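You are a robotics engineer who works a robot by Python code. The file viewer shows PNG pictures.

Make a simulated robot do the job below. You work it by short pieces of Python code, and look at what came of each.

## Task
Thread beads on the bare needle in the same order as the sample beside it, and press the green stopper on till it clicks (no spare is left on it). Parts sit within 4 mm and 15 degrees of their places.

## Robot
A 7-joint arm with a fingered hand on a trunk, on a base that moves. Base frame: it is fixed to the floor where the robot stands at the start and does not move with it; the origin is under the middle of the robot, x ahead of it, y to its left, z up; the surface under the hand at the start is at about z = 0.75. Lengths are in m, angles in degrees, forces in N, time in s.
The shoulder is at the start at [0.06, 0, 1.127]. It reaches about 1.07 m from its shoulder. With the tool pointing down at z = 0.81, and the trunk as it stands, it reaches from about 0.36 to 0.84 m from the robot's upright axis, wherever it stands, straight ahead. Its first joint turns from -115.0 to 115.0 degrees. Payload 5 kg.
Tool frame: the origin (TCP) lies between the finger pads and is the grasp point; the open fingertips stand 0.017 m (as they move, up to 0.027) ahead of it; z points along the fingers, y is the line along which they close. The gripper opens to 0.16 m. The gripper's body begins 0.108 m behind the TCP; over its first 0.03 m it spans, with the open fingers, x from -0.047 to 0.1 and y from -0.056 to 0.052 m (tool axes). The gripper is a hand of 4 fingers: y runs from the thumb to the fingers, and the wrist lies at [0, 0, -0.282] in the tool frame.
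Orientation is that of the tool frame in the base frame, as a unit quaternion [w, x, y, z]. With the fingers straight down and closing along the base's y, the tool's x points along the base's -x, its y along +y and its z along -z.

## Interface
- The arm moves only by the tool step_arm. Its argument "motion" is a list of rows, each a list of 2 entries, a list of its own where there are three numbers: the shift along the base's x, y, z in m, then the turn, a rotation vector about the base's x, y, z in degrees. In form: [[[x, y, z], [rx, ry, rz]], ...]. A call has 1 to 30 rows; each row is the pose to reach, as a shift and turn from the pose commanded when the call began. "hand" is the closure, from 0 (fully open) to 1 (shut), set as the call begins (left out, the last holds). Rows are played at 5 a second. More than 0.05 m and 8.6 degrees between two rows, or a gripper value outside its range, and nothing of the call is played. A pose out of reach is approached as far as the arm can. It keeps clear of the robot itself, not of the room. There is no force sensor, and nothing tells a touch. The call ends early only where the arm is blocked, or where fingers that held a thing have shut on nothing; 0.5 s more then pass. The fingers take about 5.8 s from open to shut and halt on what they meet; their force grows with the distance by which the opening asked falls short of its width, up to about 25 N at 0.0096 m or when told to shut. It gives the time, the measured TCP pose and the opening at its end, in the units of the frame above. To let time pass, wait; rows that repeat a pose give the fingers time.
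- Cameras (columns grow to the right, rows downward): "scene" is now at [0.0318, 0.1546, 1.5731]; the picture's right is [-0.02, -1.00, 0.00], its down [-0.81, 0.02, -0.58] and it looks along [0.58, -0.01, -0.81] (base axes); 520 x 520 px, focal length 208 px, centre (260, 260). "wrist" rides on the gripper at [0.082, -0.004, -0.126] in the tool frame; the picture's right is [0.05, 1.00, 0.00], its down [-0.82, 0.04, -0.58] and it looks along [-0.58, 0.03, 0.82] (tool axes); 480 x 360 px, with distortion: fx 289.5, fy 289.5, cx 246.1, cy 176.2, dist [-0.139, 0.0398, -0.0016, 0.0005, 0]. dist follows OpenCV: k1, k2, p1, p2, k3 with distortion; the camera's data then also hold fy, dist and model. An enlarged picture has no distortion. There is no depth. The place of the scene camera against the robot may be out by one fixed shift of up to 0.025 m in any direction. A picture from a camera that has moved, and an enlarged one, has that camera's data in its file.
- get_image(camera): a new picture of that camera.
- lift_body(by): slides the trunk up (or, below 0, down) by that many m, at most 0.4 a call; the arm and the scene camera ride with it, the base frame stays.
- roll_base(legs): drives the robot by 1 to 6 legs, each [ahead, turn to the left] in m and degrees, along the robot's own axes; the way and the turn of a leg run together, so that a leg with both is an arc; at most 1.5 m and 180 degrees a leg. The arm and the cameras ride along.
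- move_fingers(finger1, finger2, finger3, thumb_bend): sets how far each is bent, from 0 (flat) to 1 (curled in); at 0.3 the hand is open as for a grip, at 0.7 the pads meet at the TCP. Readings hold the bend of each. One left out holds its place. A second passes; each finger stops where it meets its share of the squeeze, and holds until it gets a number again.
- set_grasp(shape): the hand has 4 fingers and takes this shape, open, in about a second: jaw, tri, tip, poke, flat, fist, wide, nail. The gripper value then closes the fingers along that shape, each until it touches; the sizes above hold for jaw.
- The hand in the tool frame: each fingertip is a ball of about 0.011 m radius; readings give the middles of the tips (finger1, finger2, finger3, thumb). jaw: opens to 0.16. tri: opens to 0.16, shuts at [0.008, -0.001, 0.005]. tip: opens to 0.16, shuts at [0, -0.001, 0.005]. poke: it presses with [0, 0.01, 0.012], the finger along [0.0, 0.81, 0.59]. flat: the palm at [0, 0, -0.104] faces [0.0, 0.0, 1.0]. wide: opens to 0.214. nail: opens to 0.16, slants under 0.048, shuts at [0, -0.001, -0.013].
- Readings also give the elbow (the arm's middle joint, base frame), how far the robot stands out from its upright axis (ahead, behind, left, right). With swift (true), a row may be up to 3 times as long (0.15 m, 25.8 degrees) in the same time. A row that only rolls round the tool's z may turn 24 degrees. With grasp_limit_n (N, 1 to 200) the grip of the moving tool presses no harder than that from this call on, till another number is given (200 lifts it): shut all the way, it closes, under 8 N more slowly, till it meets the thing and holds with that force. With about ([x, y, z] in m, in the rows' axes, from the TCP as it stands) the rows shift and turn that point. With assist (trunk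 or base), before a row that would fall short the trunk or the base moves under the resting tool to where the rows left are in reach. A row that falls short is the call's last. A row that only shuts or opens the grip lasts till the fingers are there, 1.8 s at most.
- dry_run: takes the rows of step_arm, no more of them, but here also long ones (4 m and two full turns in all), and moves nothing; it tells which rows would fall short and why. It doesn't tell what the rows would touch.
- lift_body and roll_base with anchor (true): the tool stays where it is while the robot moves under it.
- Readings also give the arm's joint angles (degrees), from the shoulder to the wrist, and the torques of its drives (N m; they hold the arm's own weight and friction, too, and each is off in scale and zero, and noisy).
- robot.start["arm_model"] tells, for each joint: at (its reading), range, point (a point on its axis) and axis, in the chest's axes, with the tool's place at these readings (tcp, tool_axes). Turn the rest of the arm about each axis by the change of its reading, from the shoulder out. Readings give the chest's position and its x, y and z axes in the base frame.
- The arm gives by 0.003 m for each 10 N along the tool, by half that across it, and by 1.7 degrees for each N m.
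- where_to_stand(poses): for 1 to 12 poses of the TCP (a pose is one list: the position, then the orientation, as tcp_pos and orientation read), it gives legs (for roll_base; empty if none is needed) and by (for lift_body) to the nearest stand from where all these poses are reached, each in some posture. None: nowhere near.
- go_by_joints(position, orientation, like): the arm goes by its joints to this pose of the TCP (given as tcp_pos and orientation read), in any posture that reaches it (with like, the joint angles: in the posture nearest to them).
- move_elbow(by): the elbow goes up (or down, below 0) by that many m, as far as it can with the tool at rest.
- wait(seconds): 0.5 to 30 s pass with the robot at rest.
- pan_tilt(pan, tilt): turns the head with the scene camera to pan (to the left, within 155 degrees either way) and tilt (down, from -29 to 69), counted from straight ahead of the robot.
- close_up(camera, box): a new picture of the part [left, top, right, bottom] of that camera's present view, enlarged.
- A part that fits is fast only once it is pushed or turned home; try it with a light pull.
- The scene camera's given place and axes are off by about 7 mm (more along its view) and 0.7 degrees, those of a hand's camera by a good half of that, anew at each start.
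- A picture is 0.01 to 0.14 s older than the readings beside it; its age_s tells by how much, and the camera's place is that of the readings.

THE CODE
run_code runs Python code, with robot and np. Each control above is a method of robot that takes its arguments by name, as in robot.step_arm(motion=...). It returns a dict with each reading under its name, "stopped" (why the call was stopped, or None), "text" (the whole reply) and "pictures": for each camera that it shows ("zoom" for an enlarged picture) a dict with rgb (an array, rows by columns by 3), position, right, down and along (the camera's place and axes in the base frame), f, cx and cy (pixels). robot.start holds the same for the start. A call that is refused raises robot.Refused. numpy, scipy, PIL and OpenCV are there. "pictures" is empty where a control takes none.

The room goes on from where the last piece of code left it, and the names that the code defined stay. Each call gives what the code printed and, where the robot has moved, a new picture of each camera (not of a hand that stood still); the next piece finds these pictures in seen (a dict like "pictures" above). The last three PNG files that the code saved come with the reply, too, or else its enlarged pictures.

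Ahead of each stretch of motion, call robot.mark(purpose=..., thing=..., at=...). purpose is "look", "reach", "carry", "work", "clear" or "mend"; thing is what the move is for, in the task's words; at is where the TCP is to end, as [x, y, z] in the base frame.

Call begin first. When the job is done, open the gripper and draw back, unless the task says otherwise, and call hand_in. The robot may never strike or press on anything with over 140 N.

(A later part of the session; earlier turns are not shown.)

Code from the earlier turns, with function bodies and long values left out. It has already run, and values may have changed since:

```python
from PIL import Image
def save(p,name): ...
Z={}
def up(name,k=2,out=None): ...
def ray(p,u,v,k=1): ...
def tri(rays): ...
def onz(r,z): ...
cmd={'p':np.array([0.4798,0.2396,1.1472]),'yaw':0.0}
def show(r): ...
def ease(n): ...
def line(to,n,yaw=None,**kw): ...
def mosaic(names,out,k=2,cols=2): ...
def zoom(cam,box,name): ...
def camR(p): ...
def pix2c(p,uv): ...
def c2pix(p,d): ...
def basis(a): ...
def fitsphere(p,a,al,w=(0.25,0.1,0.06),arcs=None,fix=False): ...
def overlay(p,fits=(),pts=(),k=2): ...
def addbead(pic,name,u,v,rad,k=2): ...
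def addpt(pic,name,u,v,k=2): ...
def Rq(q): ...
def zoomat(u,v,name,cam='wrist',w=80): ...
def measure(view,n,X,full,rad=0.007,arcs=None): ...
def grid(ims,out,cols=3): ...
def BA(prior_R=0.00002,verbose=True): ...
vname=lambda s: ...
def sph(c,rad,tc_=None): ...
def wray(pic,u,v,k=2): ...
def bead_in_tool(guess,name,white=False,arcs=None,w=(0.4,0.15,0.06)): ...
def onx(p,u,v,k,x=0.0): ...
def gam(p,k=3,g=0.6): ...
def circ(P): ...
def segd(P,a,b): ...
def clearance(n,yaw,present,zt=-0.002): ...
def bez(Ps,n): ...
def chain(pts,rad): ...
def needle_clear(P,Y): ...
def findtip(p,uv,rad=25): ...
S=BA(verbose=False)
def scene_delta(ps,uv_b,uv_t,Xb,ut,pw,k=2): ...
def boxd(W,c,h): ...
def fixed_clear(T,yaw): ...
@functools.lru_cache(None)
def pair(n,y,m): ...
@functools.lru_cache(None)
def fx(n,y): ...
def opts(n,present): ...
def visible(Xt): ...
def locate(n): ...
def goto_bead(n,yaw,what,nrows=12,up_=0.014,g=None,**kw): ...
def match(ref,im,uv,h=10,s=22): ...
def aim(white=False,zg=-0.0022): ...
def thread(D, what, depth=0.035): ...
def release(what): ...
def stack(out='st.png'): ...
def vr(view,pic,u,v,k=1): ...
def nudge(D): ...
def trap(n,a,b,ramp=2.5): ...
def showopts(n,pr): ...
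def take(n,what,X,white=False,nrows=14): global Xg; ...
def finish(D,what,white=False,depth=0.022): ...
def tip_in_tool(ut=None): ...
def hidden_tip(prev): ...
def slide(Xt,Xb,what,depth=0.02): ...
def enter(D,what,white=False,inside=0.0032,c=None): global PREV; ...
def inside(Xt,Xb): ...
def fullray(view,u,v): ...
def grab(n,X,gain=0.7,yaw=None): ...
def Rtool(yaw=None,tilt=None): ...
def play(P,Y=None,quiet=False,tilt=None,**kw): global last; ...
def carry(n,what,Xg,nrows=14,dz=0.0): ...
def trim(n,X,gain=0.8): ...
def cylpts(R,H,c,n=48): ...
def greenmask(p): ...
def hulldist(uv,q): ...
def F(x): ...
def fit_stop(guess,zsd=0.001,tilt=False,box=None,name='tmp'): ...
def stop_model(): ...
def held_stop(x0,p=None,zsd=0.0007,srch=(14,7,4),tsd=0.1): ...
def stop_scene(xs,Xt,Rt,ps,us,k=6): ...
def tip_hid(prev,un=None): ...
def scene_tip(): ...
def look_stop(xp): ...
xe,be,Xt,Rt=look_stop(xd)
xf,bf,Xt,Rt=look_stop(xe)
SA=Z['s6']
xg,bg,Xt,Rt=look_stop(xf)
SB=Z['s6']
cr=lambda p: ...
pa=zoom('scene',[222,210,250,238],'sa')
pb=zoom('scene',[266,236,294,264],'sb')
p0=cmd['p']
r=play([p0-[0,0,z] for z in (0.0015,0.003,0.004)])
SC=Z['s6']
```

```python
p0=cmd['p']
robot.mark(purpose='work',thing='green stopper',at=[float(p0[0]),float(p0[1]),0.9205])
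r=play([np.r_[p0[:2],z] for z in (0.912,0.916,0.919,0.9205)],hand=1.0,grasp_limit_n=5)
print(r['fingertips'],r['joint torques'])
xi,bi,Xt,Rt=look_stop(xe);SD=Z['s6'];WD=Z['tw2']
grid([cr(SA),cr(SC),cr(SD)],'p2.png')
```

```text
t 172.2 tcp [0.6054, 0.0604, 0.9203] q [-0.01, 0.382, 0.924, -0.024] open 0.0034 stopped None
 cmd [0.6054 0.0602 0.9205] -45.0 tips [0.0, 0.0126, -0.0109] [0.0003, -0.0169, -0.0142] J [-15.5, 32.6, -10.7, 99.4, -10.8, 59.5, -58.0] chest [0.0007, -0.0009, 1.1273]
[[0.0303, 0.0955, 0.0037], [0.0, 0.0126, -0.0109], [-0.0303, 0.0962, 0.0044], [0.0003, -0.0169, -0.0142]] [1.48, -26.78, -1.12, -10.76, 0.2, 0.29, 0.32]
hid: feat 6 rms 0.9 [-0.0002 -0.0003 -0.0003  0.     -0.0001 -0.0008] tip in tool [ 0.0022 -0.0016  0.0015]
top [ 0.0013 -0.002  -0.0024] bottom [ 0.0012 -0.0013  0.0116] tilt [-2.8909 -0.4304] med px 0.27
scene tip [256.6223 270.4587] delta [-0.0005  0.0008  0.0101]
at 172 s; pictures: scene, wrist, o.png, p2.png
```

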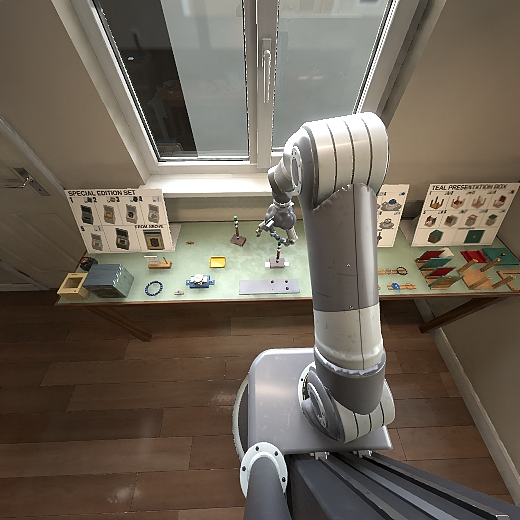

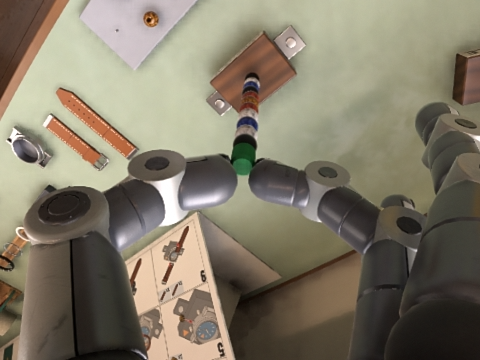

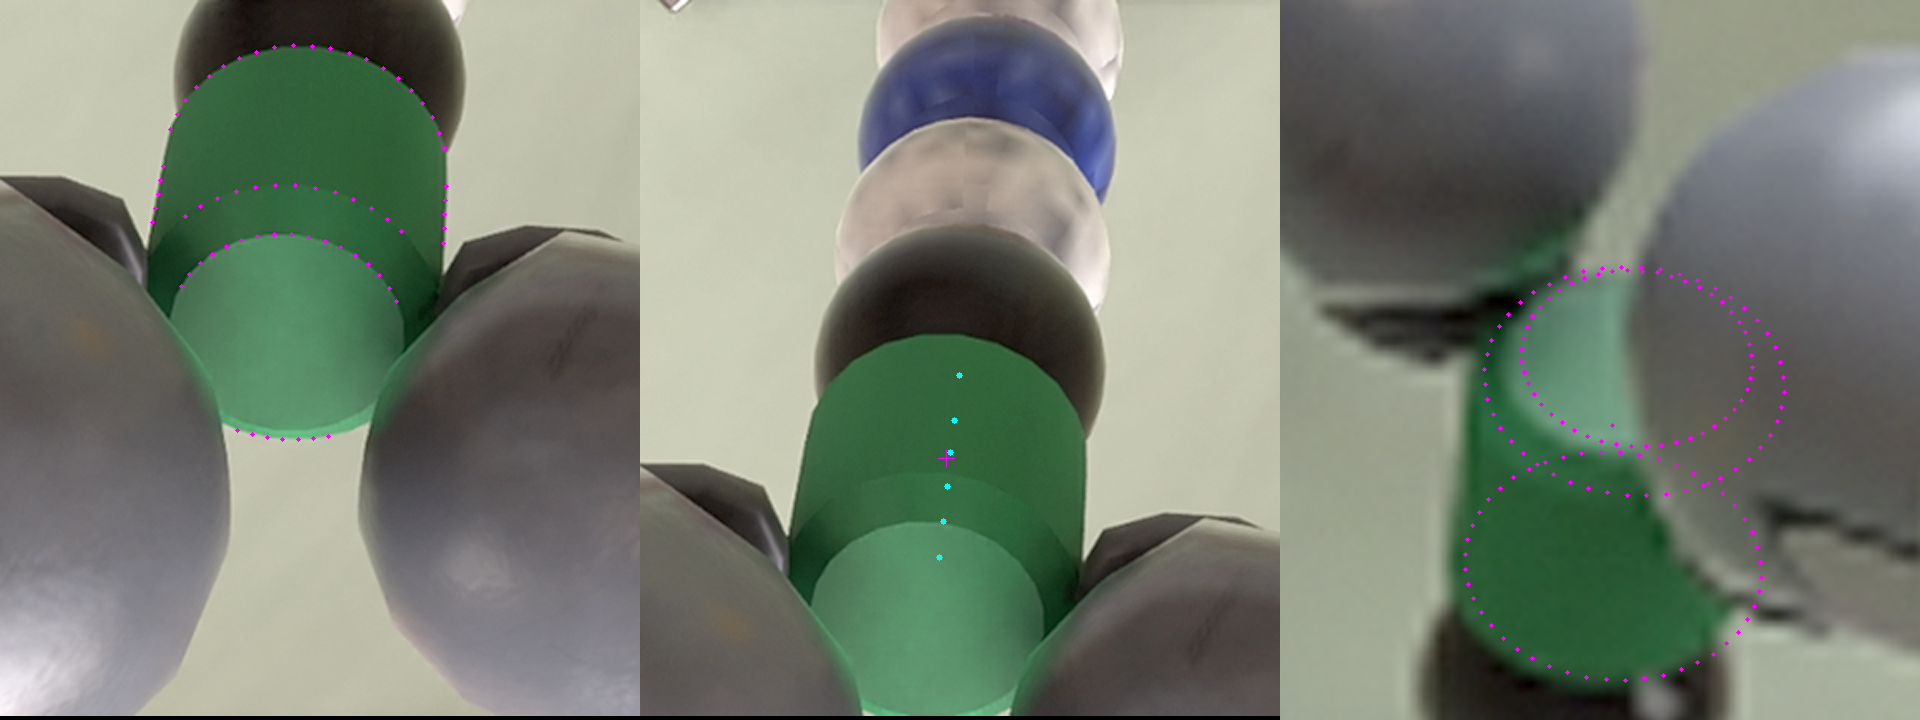

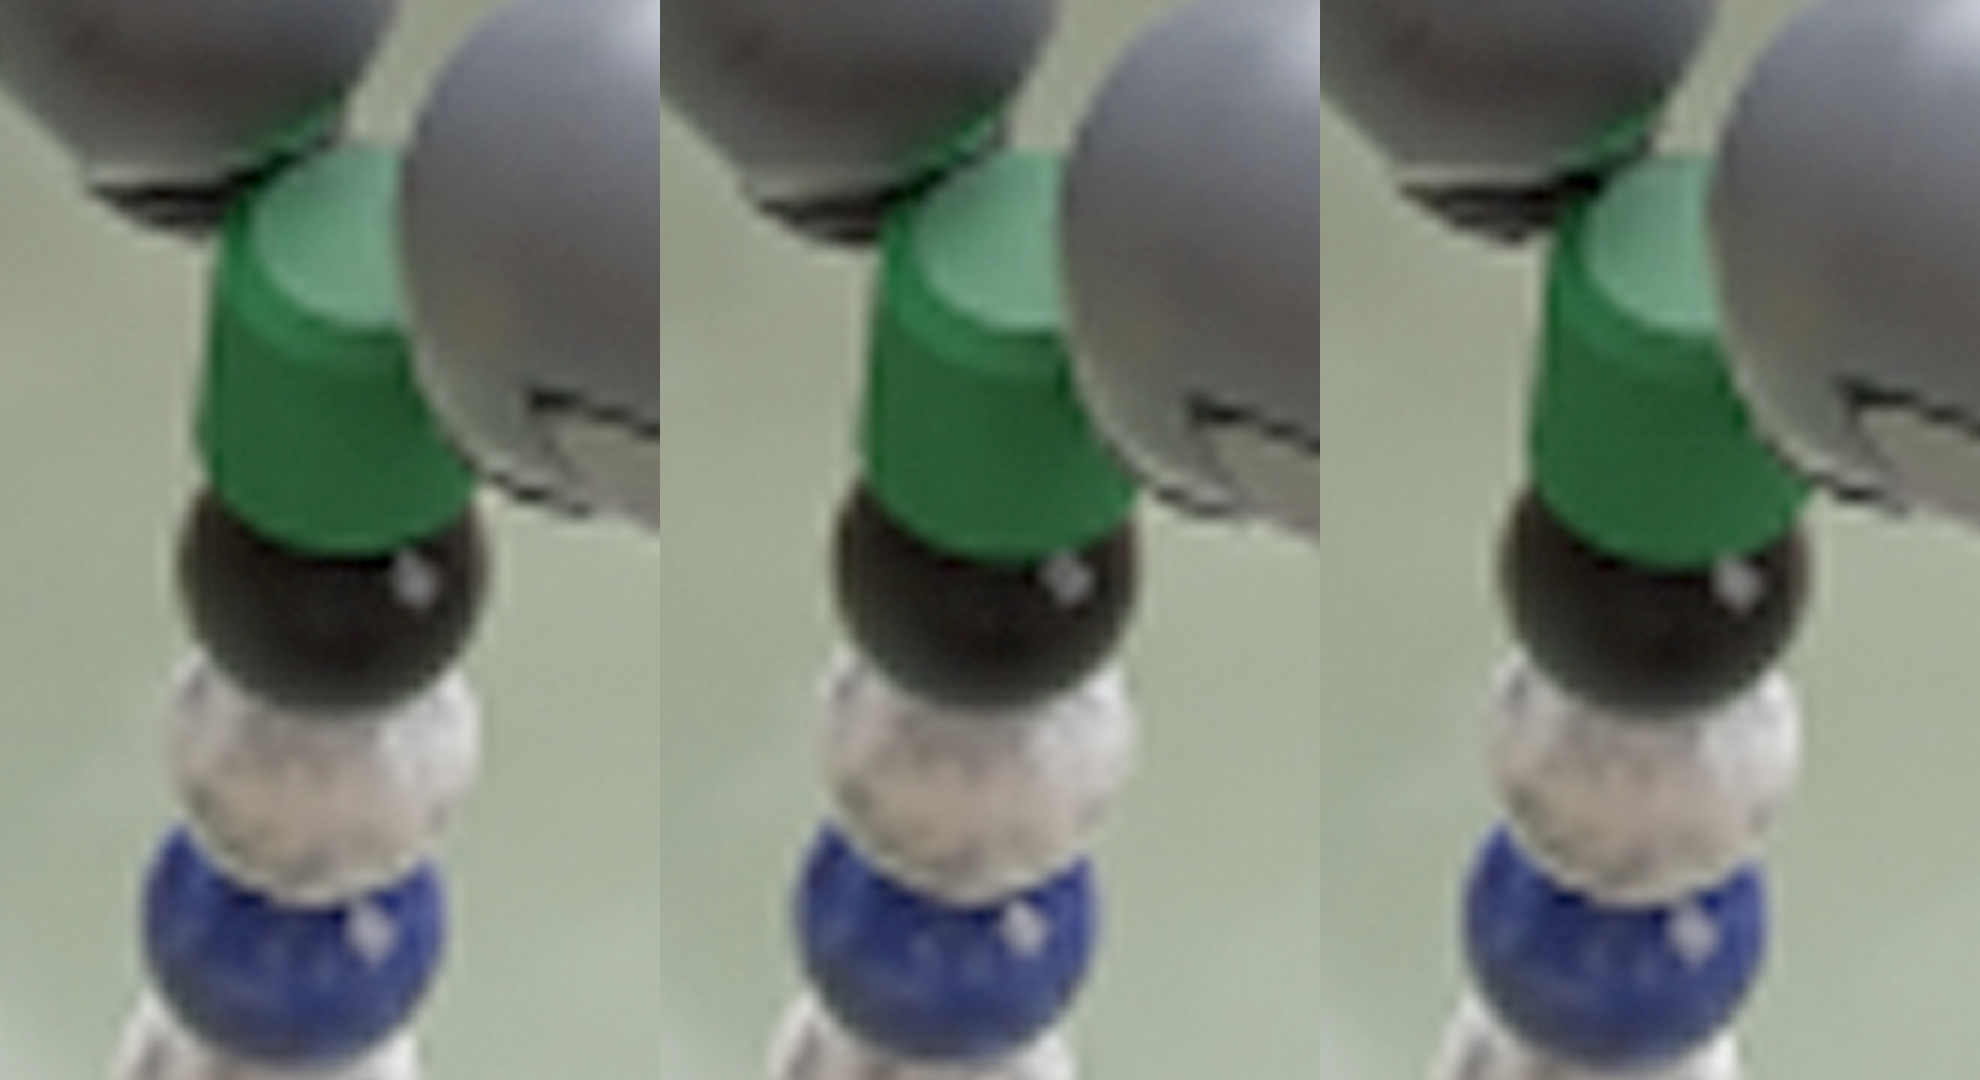

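```python
p0=cmd['p'].copy();pe_=p0+[-0.05,-0.02,0.11]
robot.mark(purpose='clear',thing='green stopper',at=list(map(float,pe_)))
r=play([p0],hand=0.87,quiet=True);print(r['opening'] if 'opening' in r else r['fingertips'])
r=play(bez([p0,p0+[0,0,0.04],p0+[-0.01,-0.004,0.085],pe_],9),hand=0.55)
pa=zoom('scene',[222,210,250,238],'sa');pb=zoom('scene',[266,236,294,264],'sb')
grid([gam(pa,2,0.7)[:,200:840],gam(pb,2,0.7)[:,200:840]],'o.png')
pt=zoom('scene',[220,205,320,305],'tr');Image.fromarray(gam(pt,2,0.8)).save('p2.png')
s0=robot.start['pictures']['scene'];s1=robot.get_image(camera='scene')['pictures']['scene']
grid([gam(s0,4,0.8)[170*4:320*4,160:],gam(s1,4,0.8)[170*4:320*4,160:]],'p3.png',cols=1)
```

```text
0.0202
t 176.0 tcp [0.5544, 0.0403, 1.0304] q [-0.01, 0.382, 0.924, -0.024] open 0.0715 stopped None
 cmd [0.5554 0.0402 1.0305] -45.0 tips [-0.0002, 0.0474, 0.006] [0.0008, -0.0486, 0.0035] J [-15.8, 17.4, -12.0, 104.6, -17.7, 71.2, -61.5] chest [0.0002, -0.001, 1.1273]
at 176 s; pictures: scene, wrist, o.png, p2.png, p3.png
```

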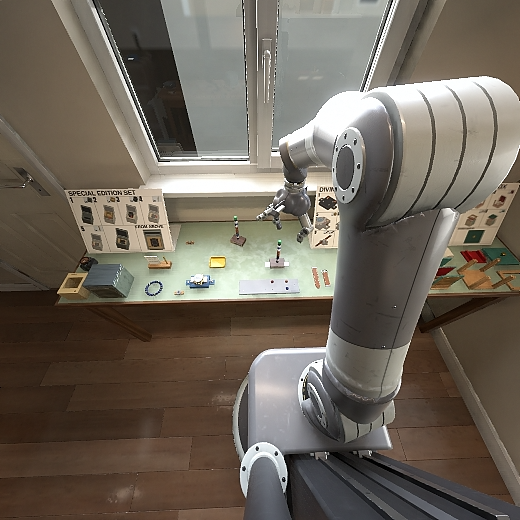

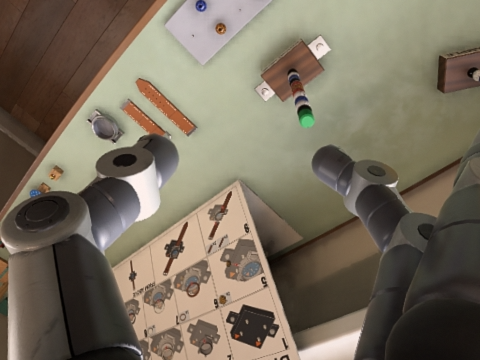

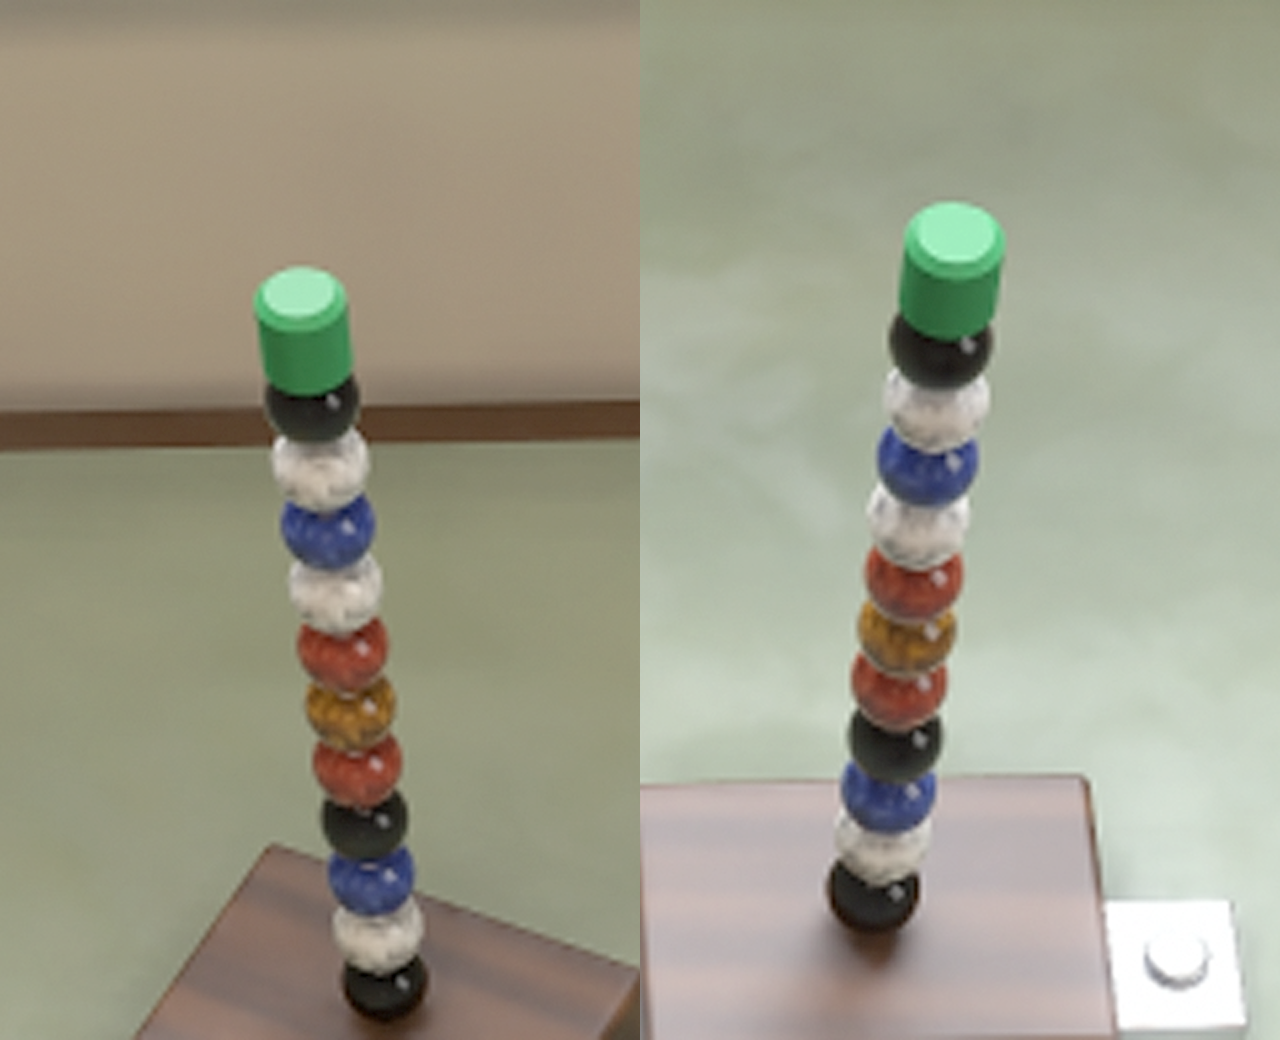

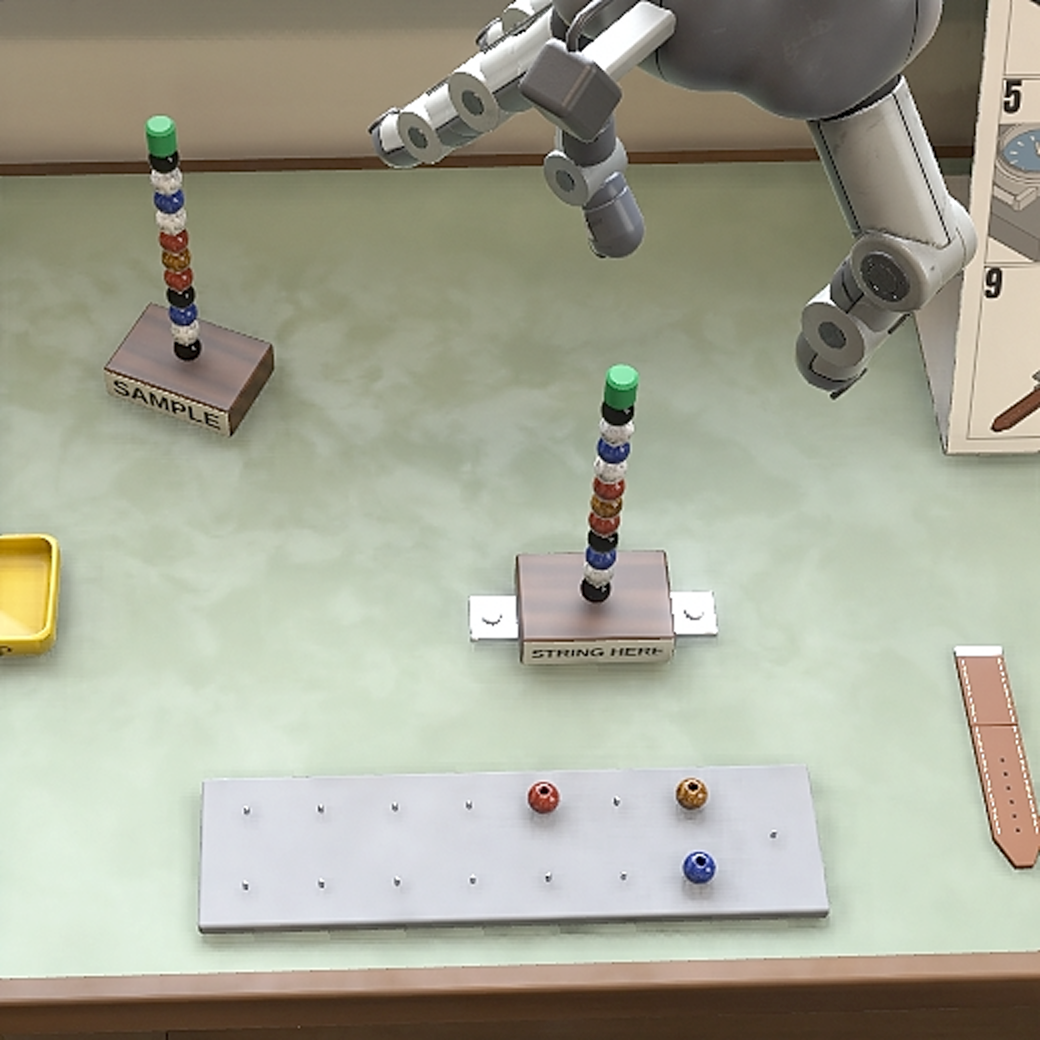

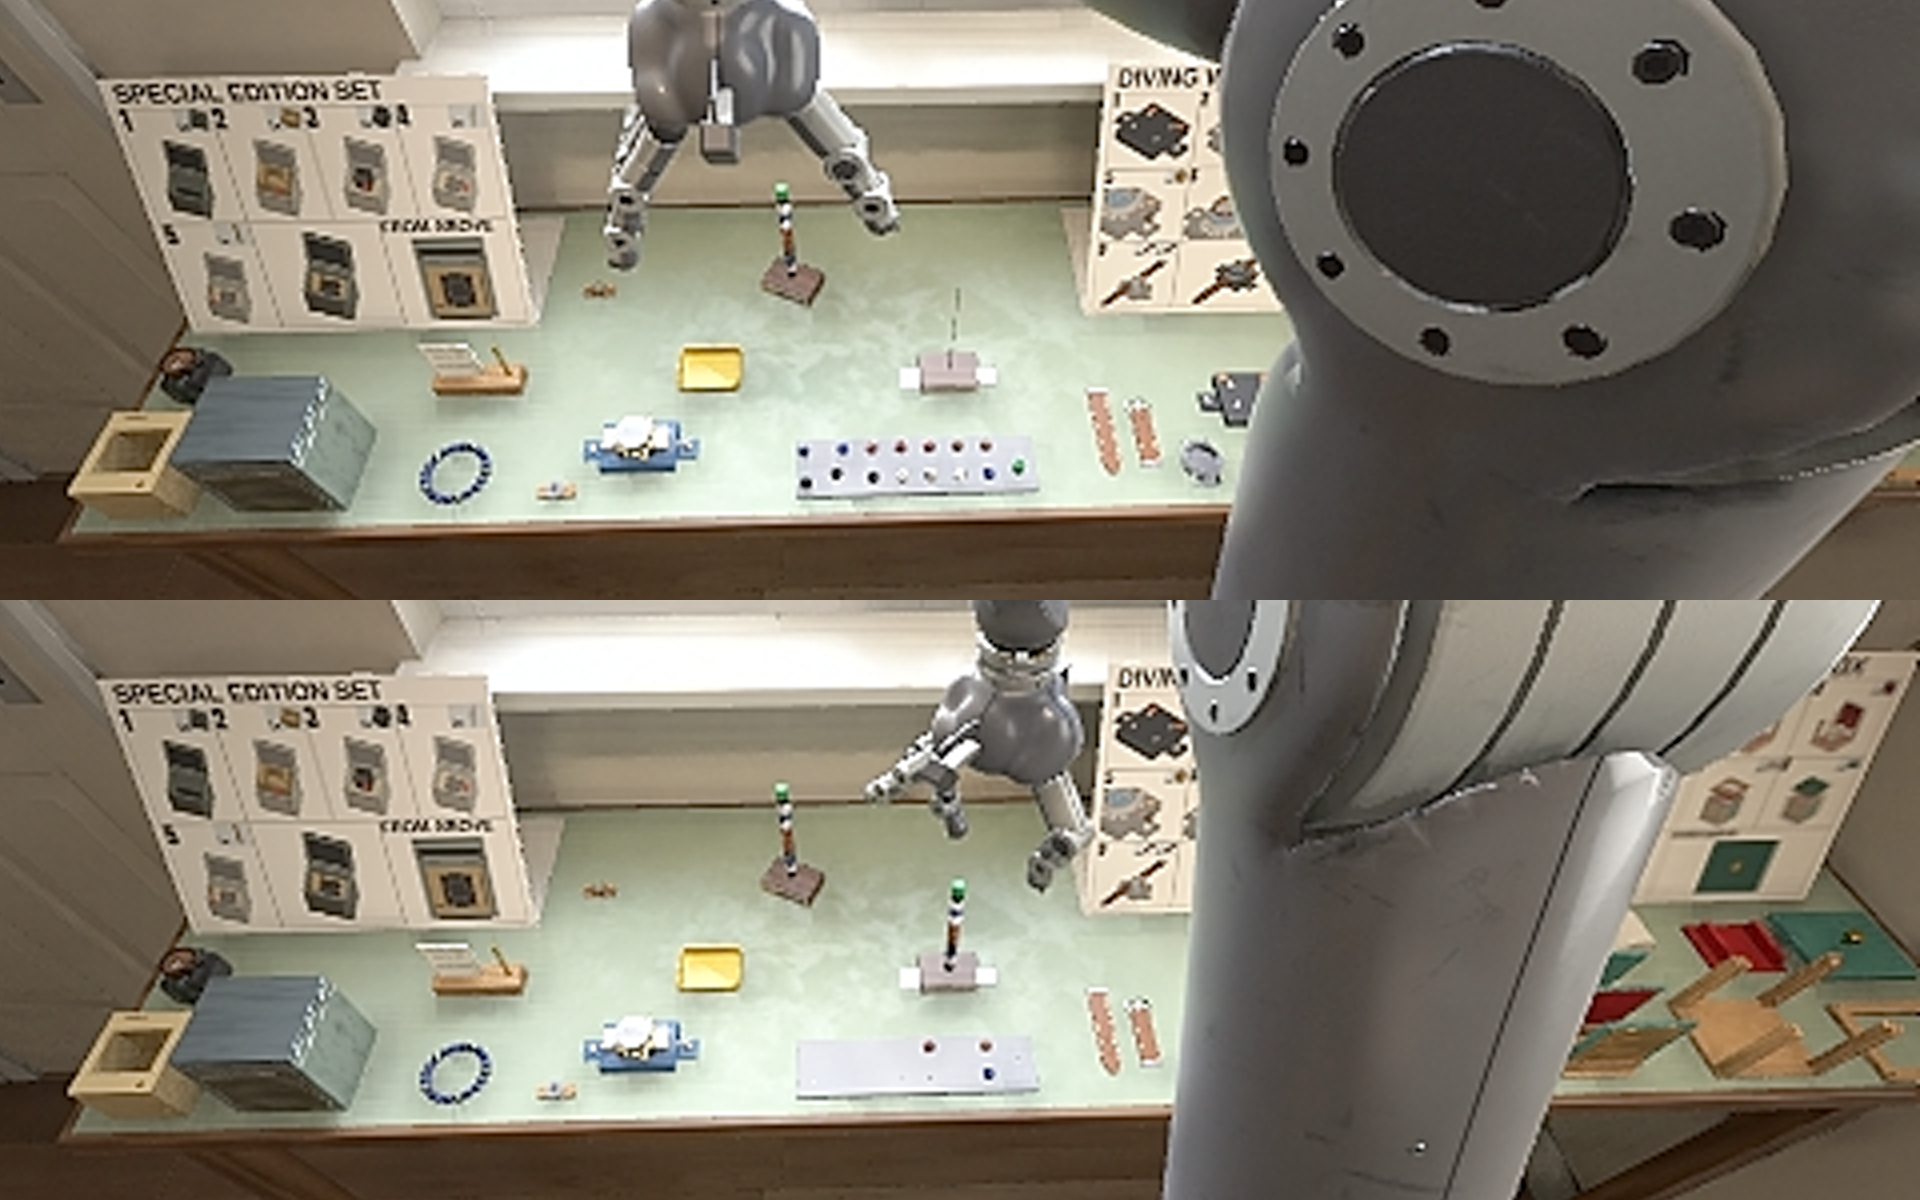

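```python
a=zoom('scene',[203,248,233,278],'l1');b=zoom('scene',[140,245,176,281],'l2');c=zoom('wrist',[250,60,350,135],'l3')
grid([gam(a,1,0.8),gam(b,1,0.8),gam(c,2,0.8)],'o.png')
```

```text
at 176 s; pictures: none, as the robot has not moved
```

View /workdir/runs/start0/o.png

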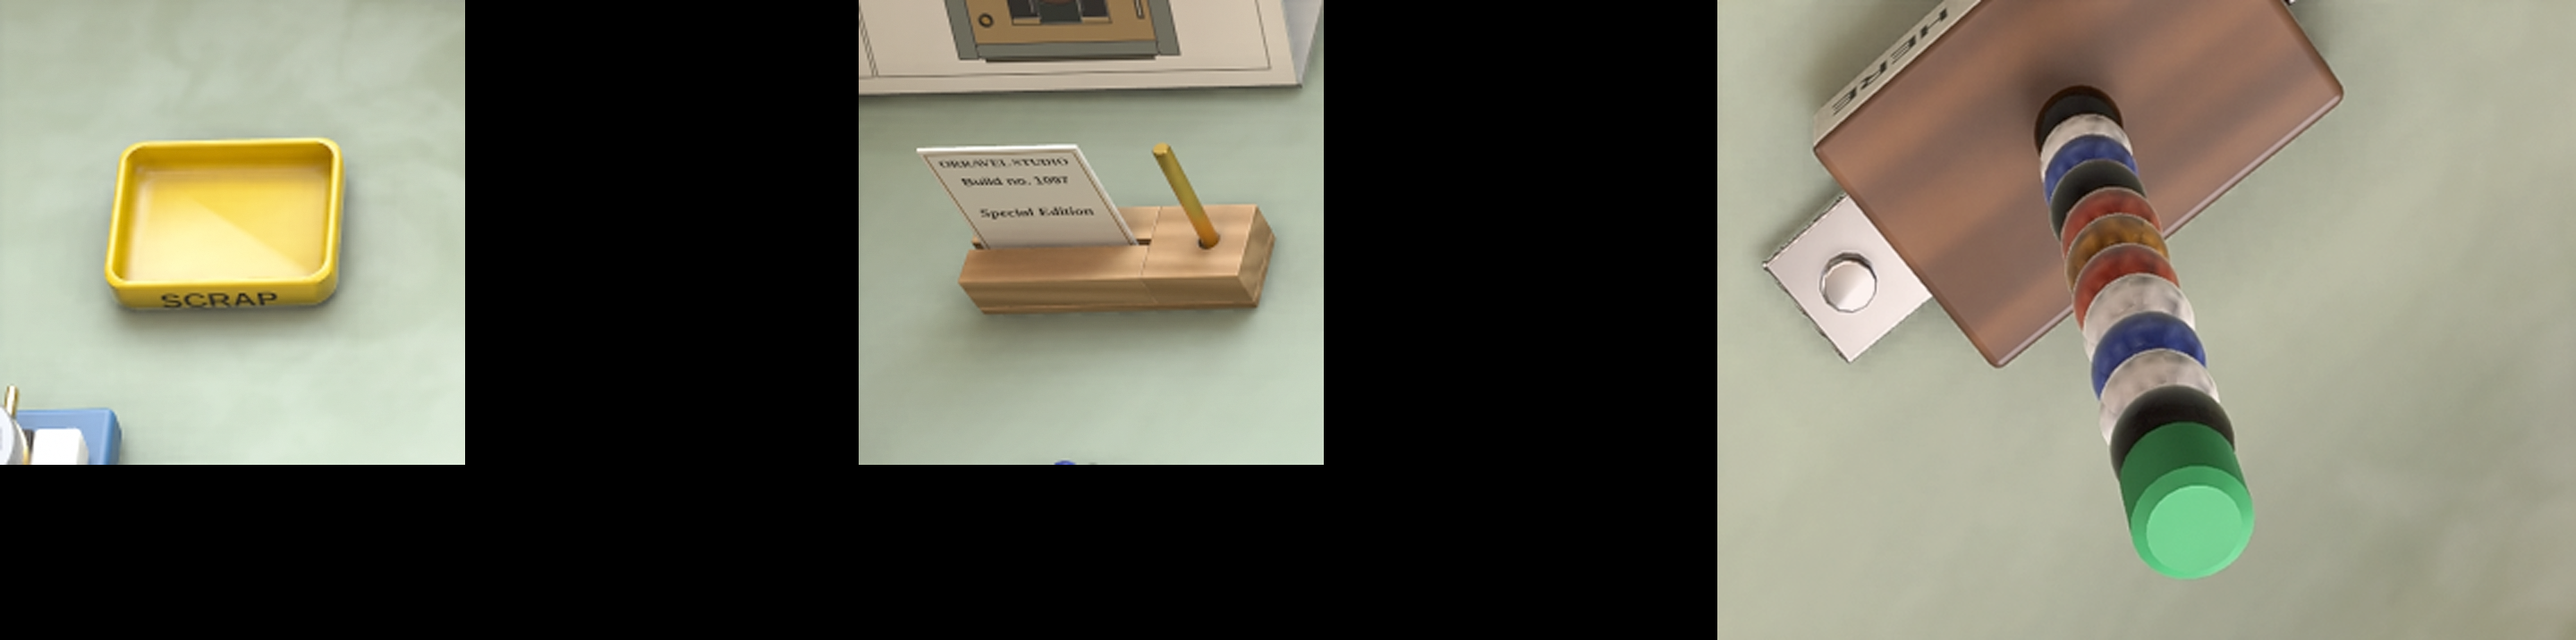

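Request:
hand_in()

```text
Handed in.
```

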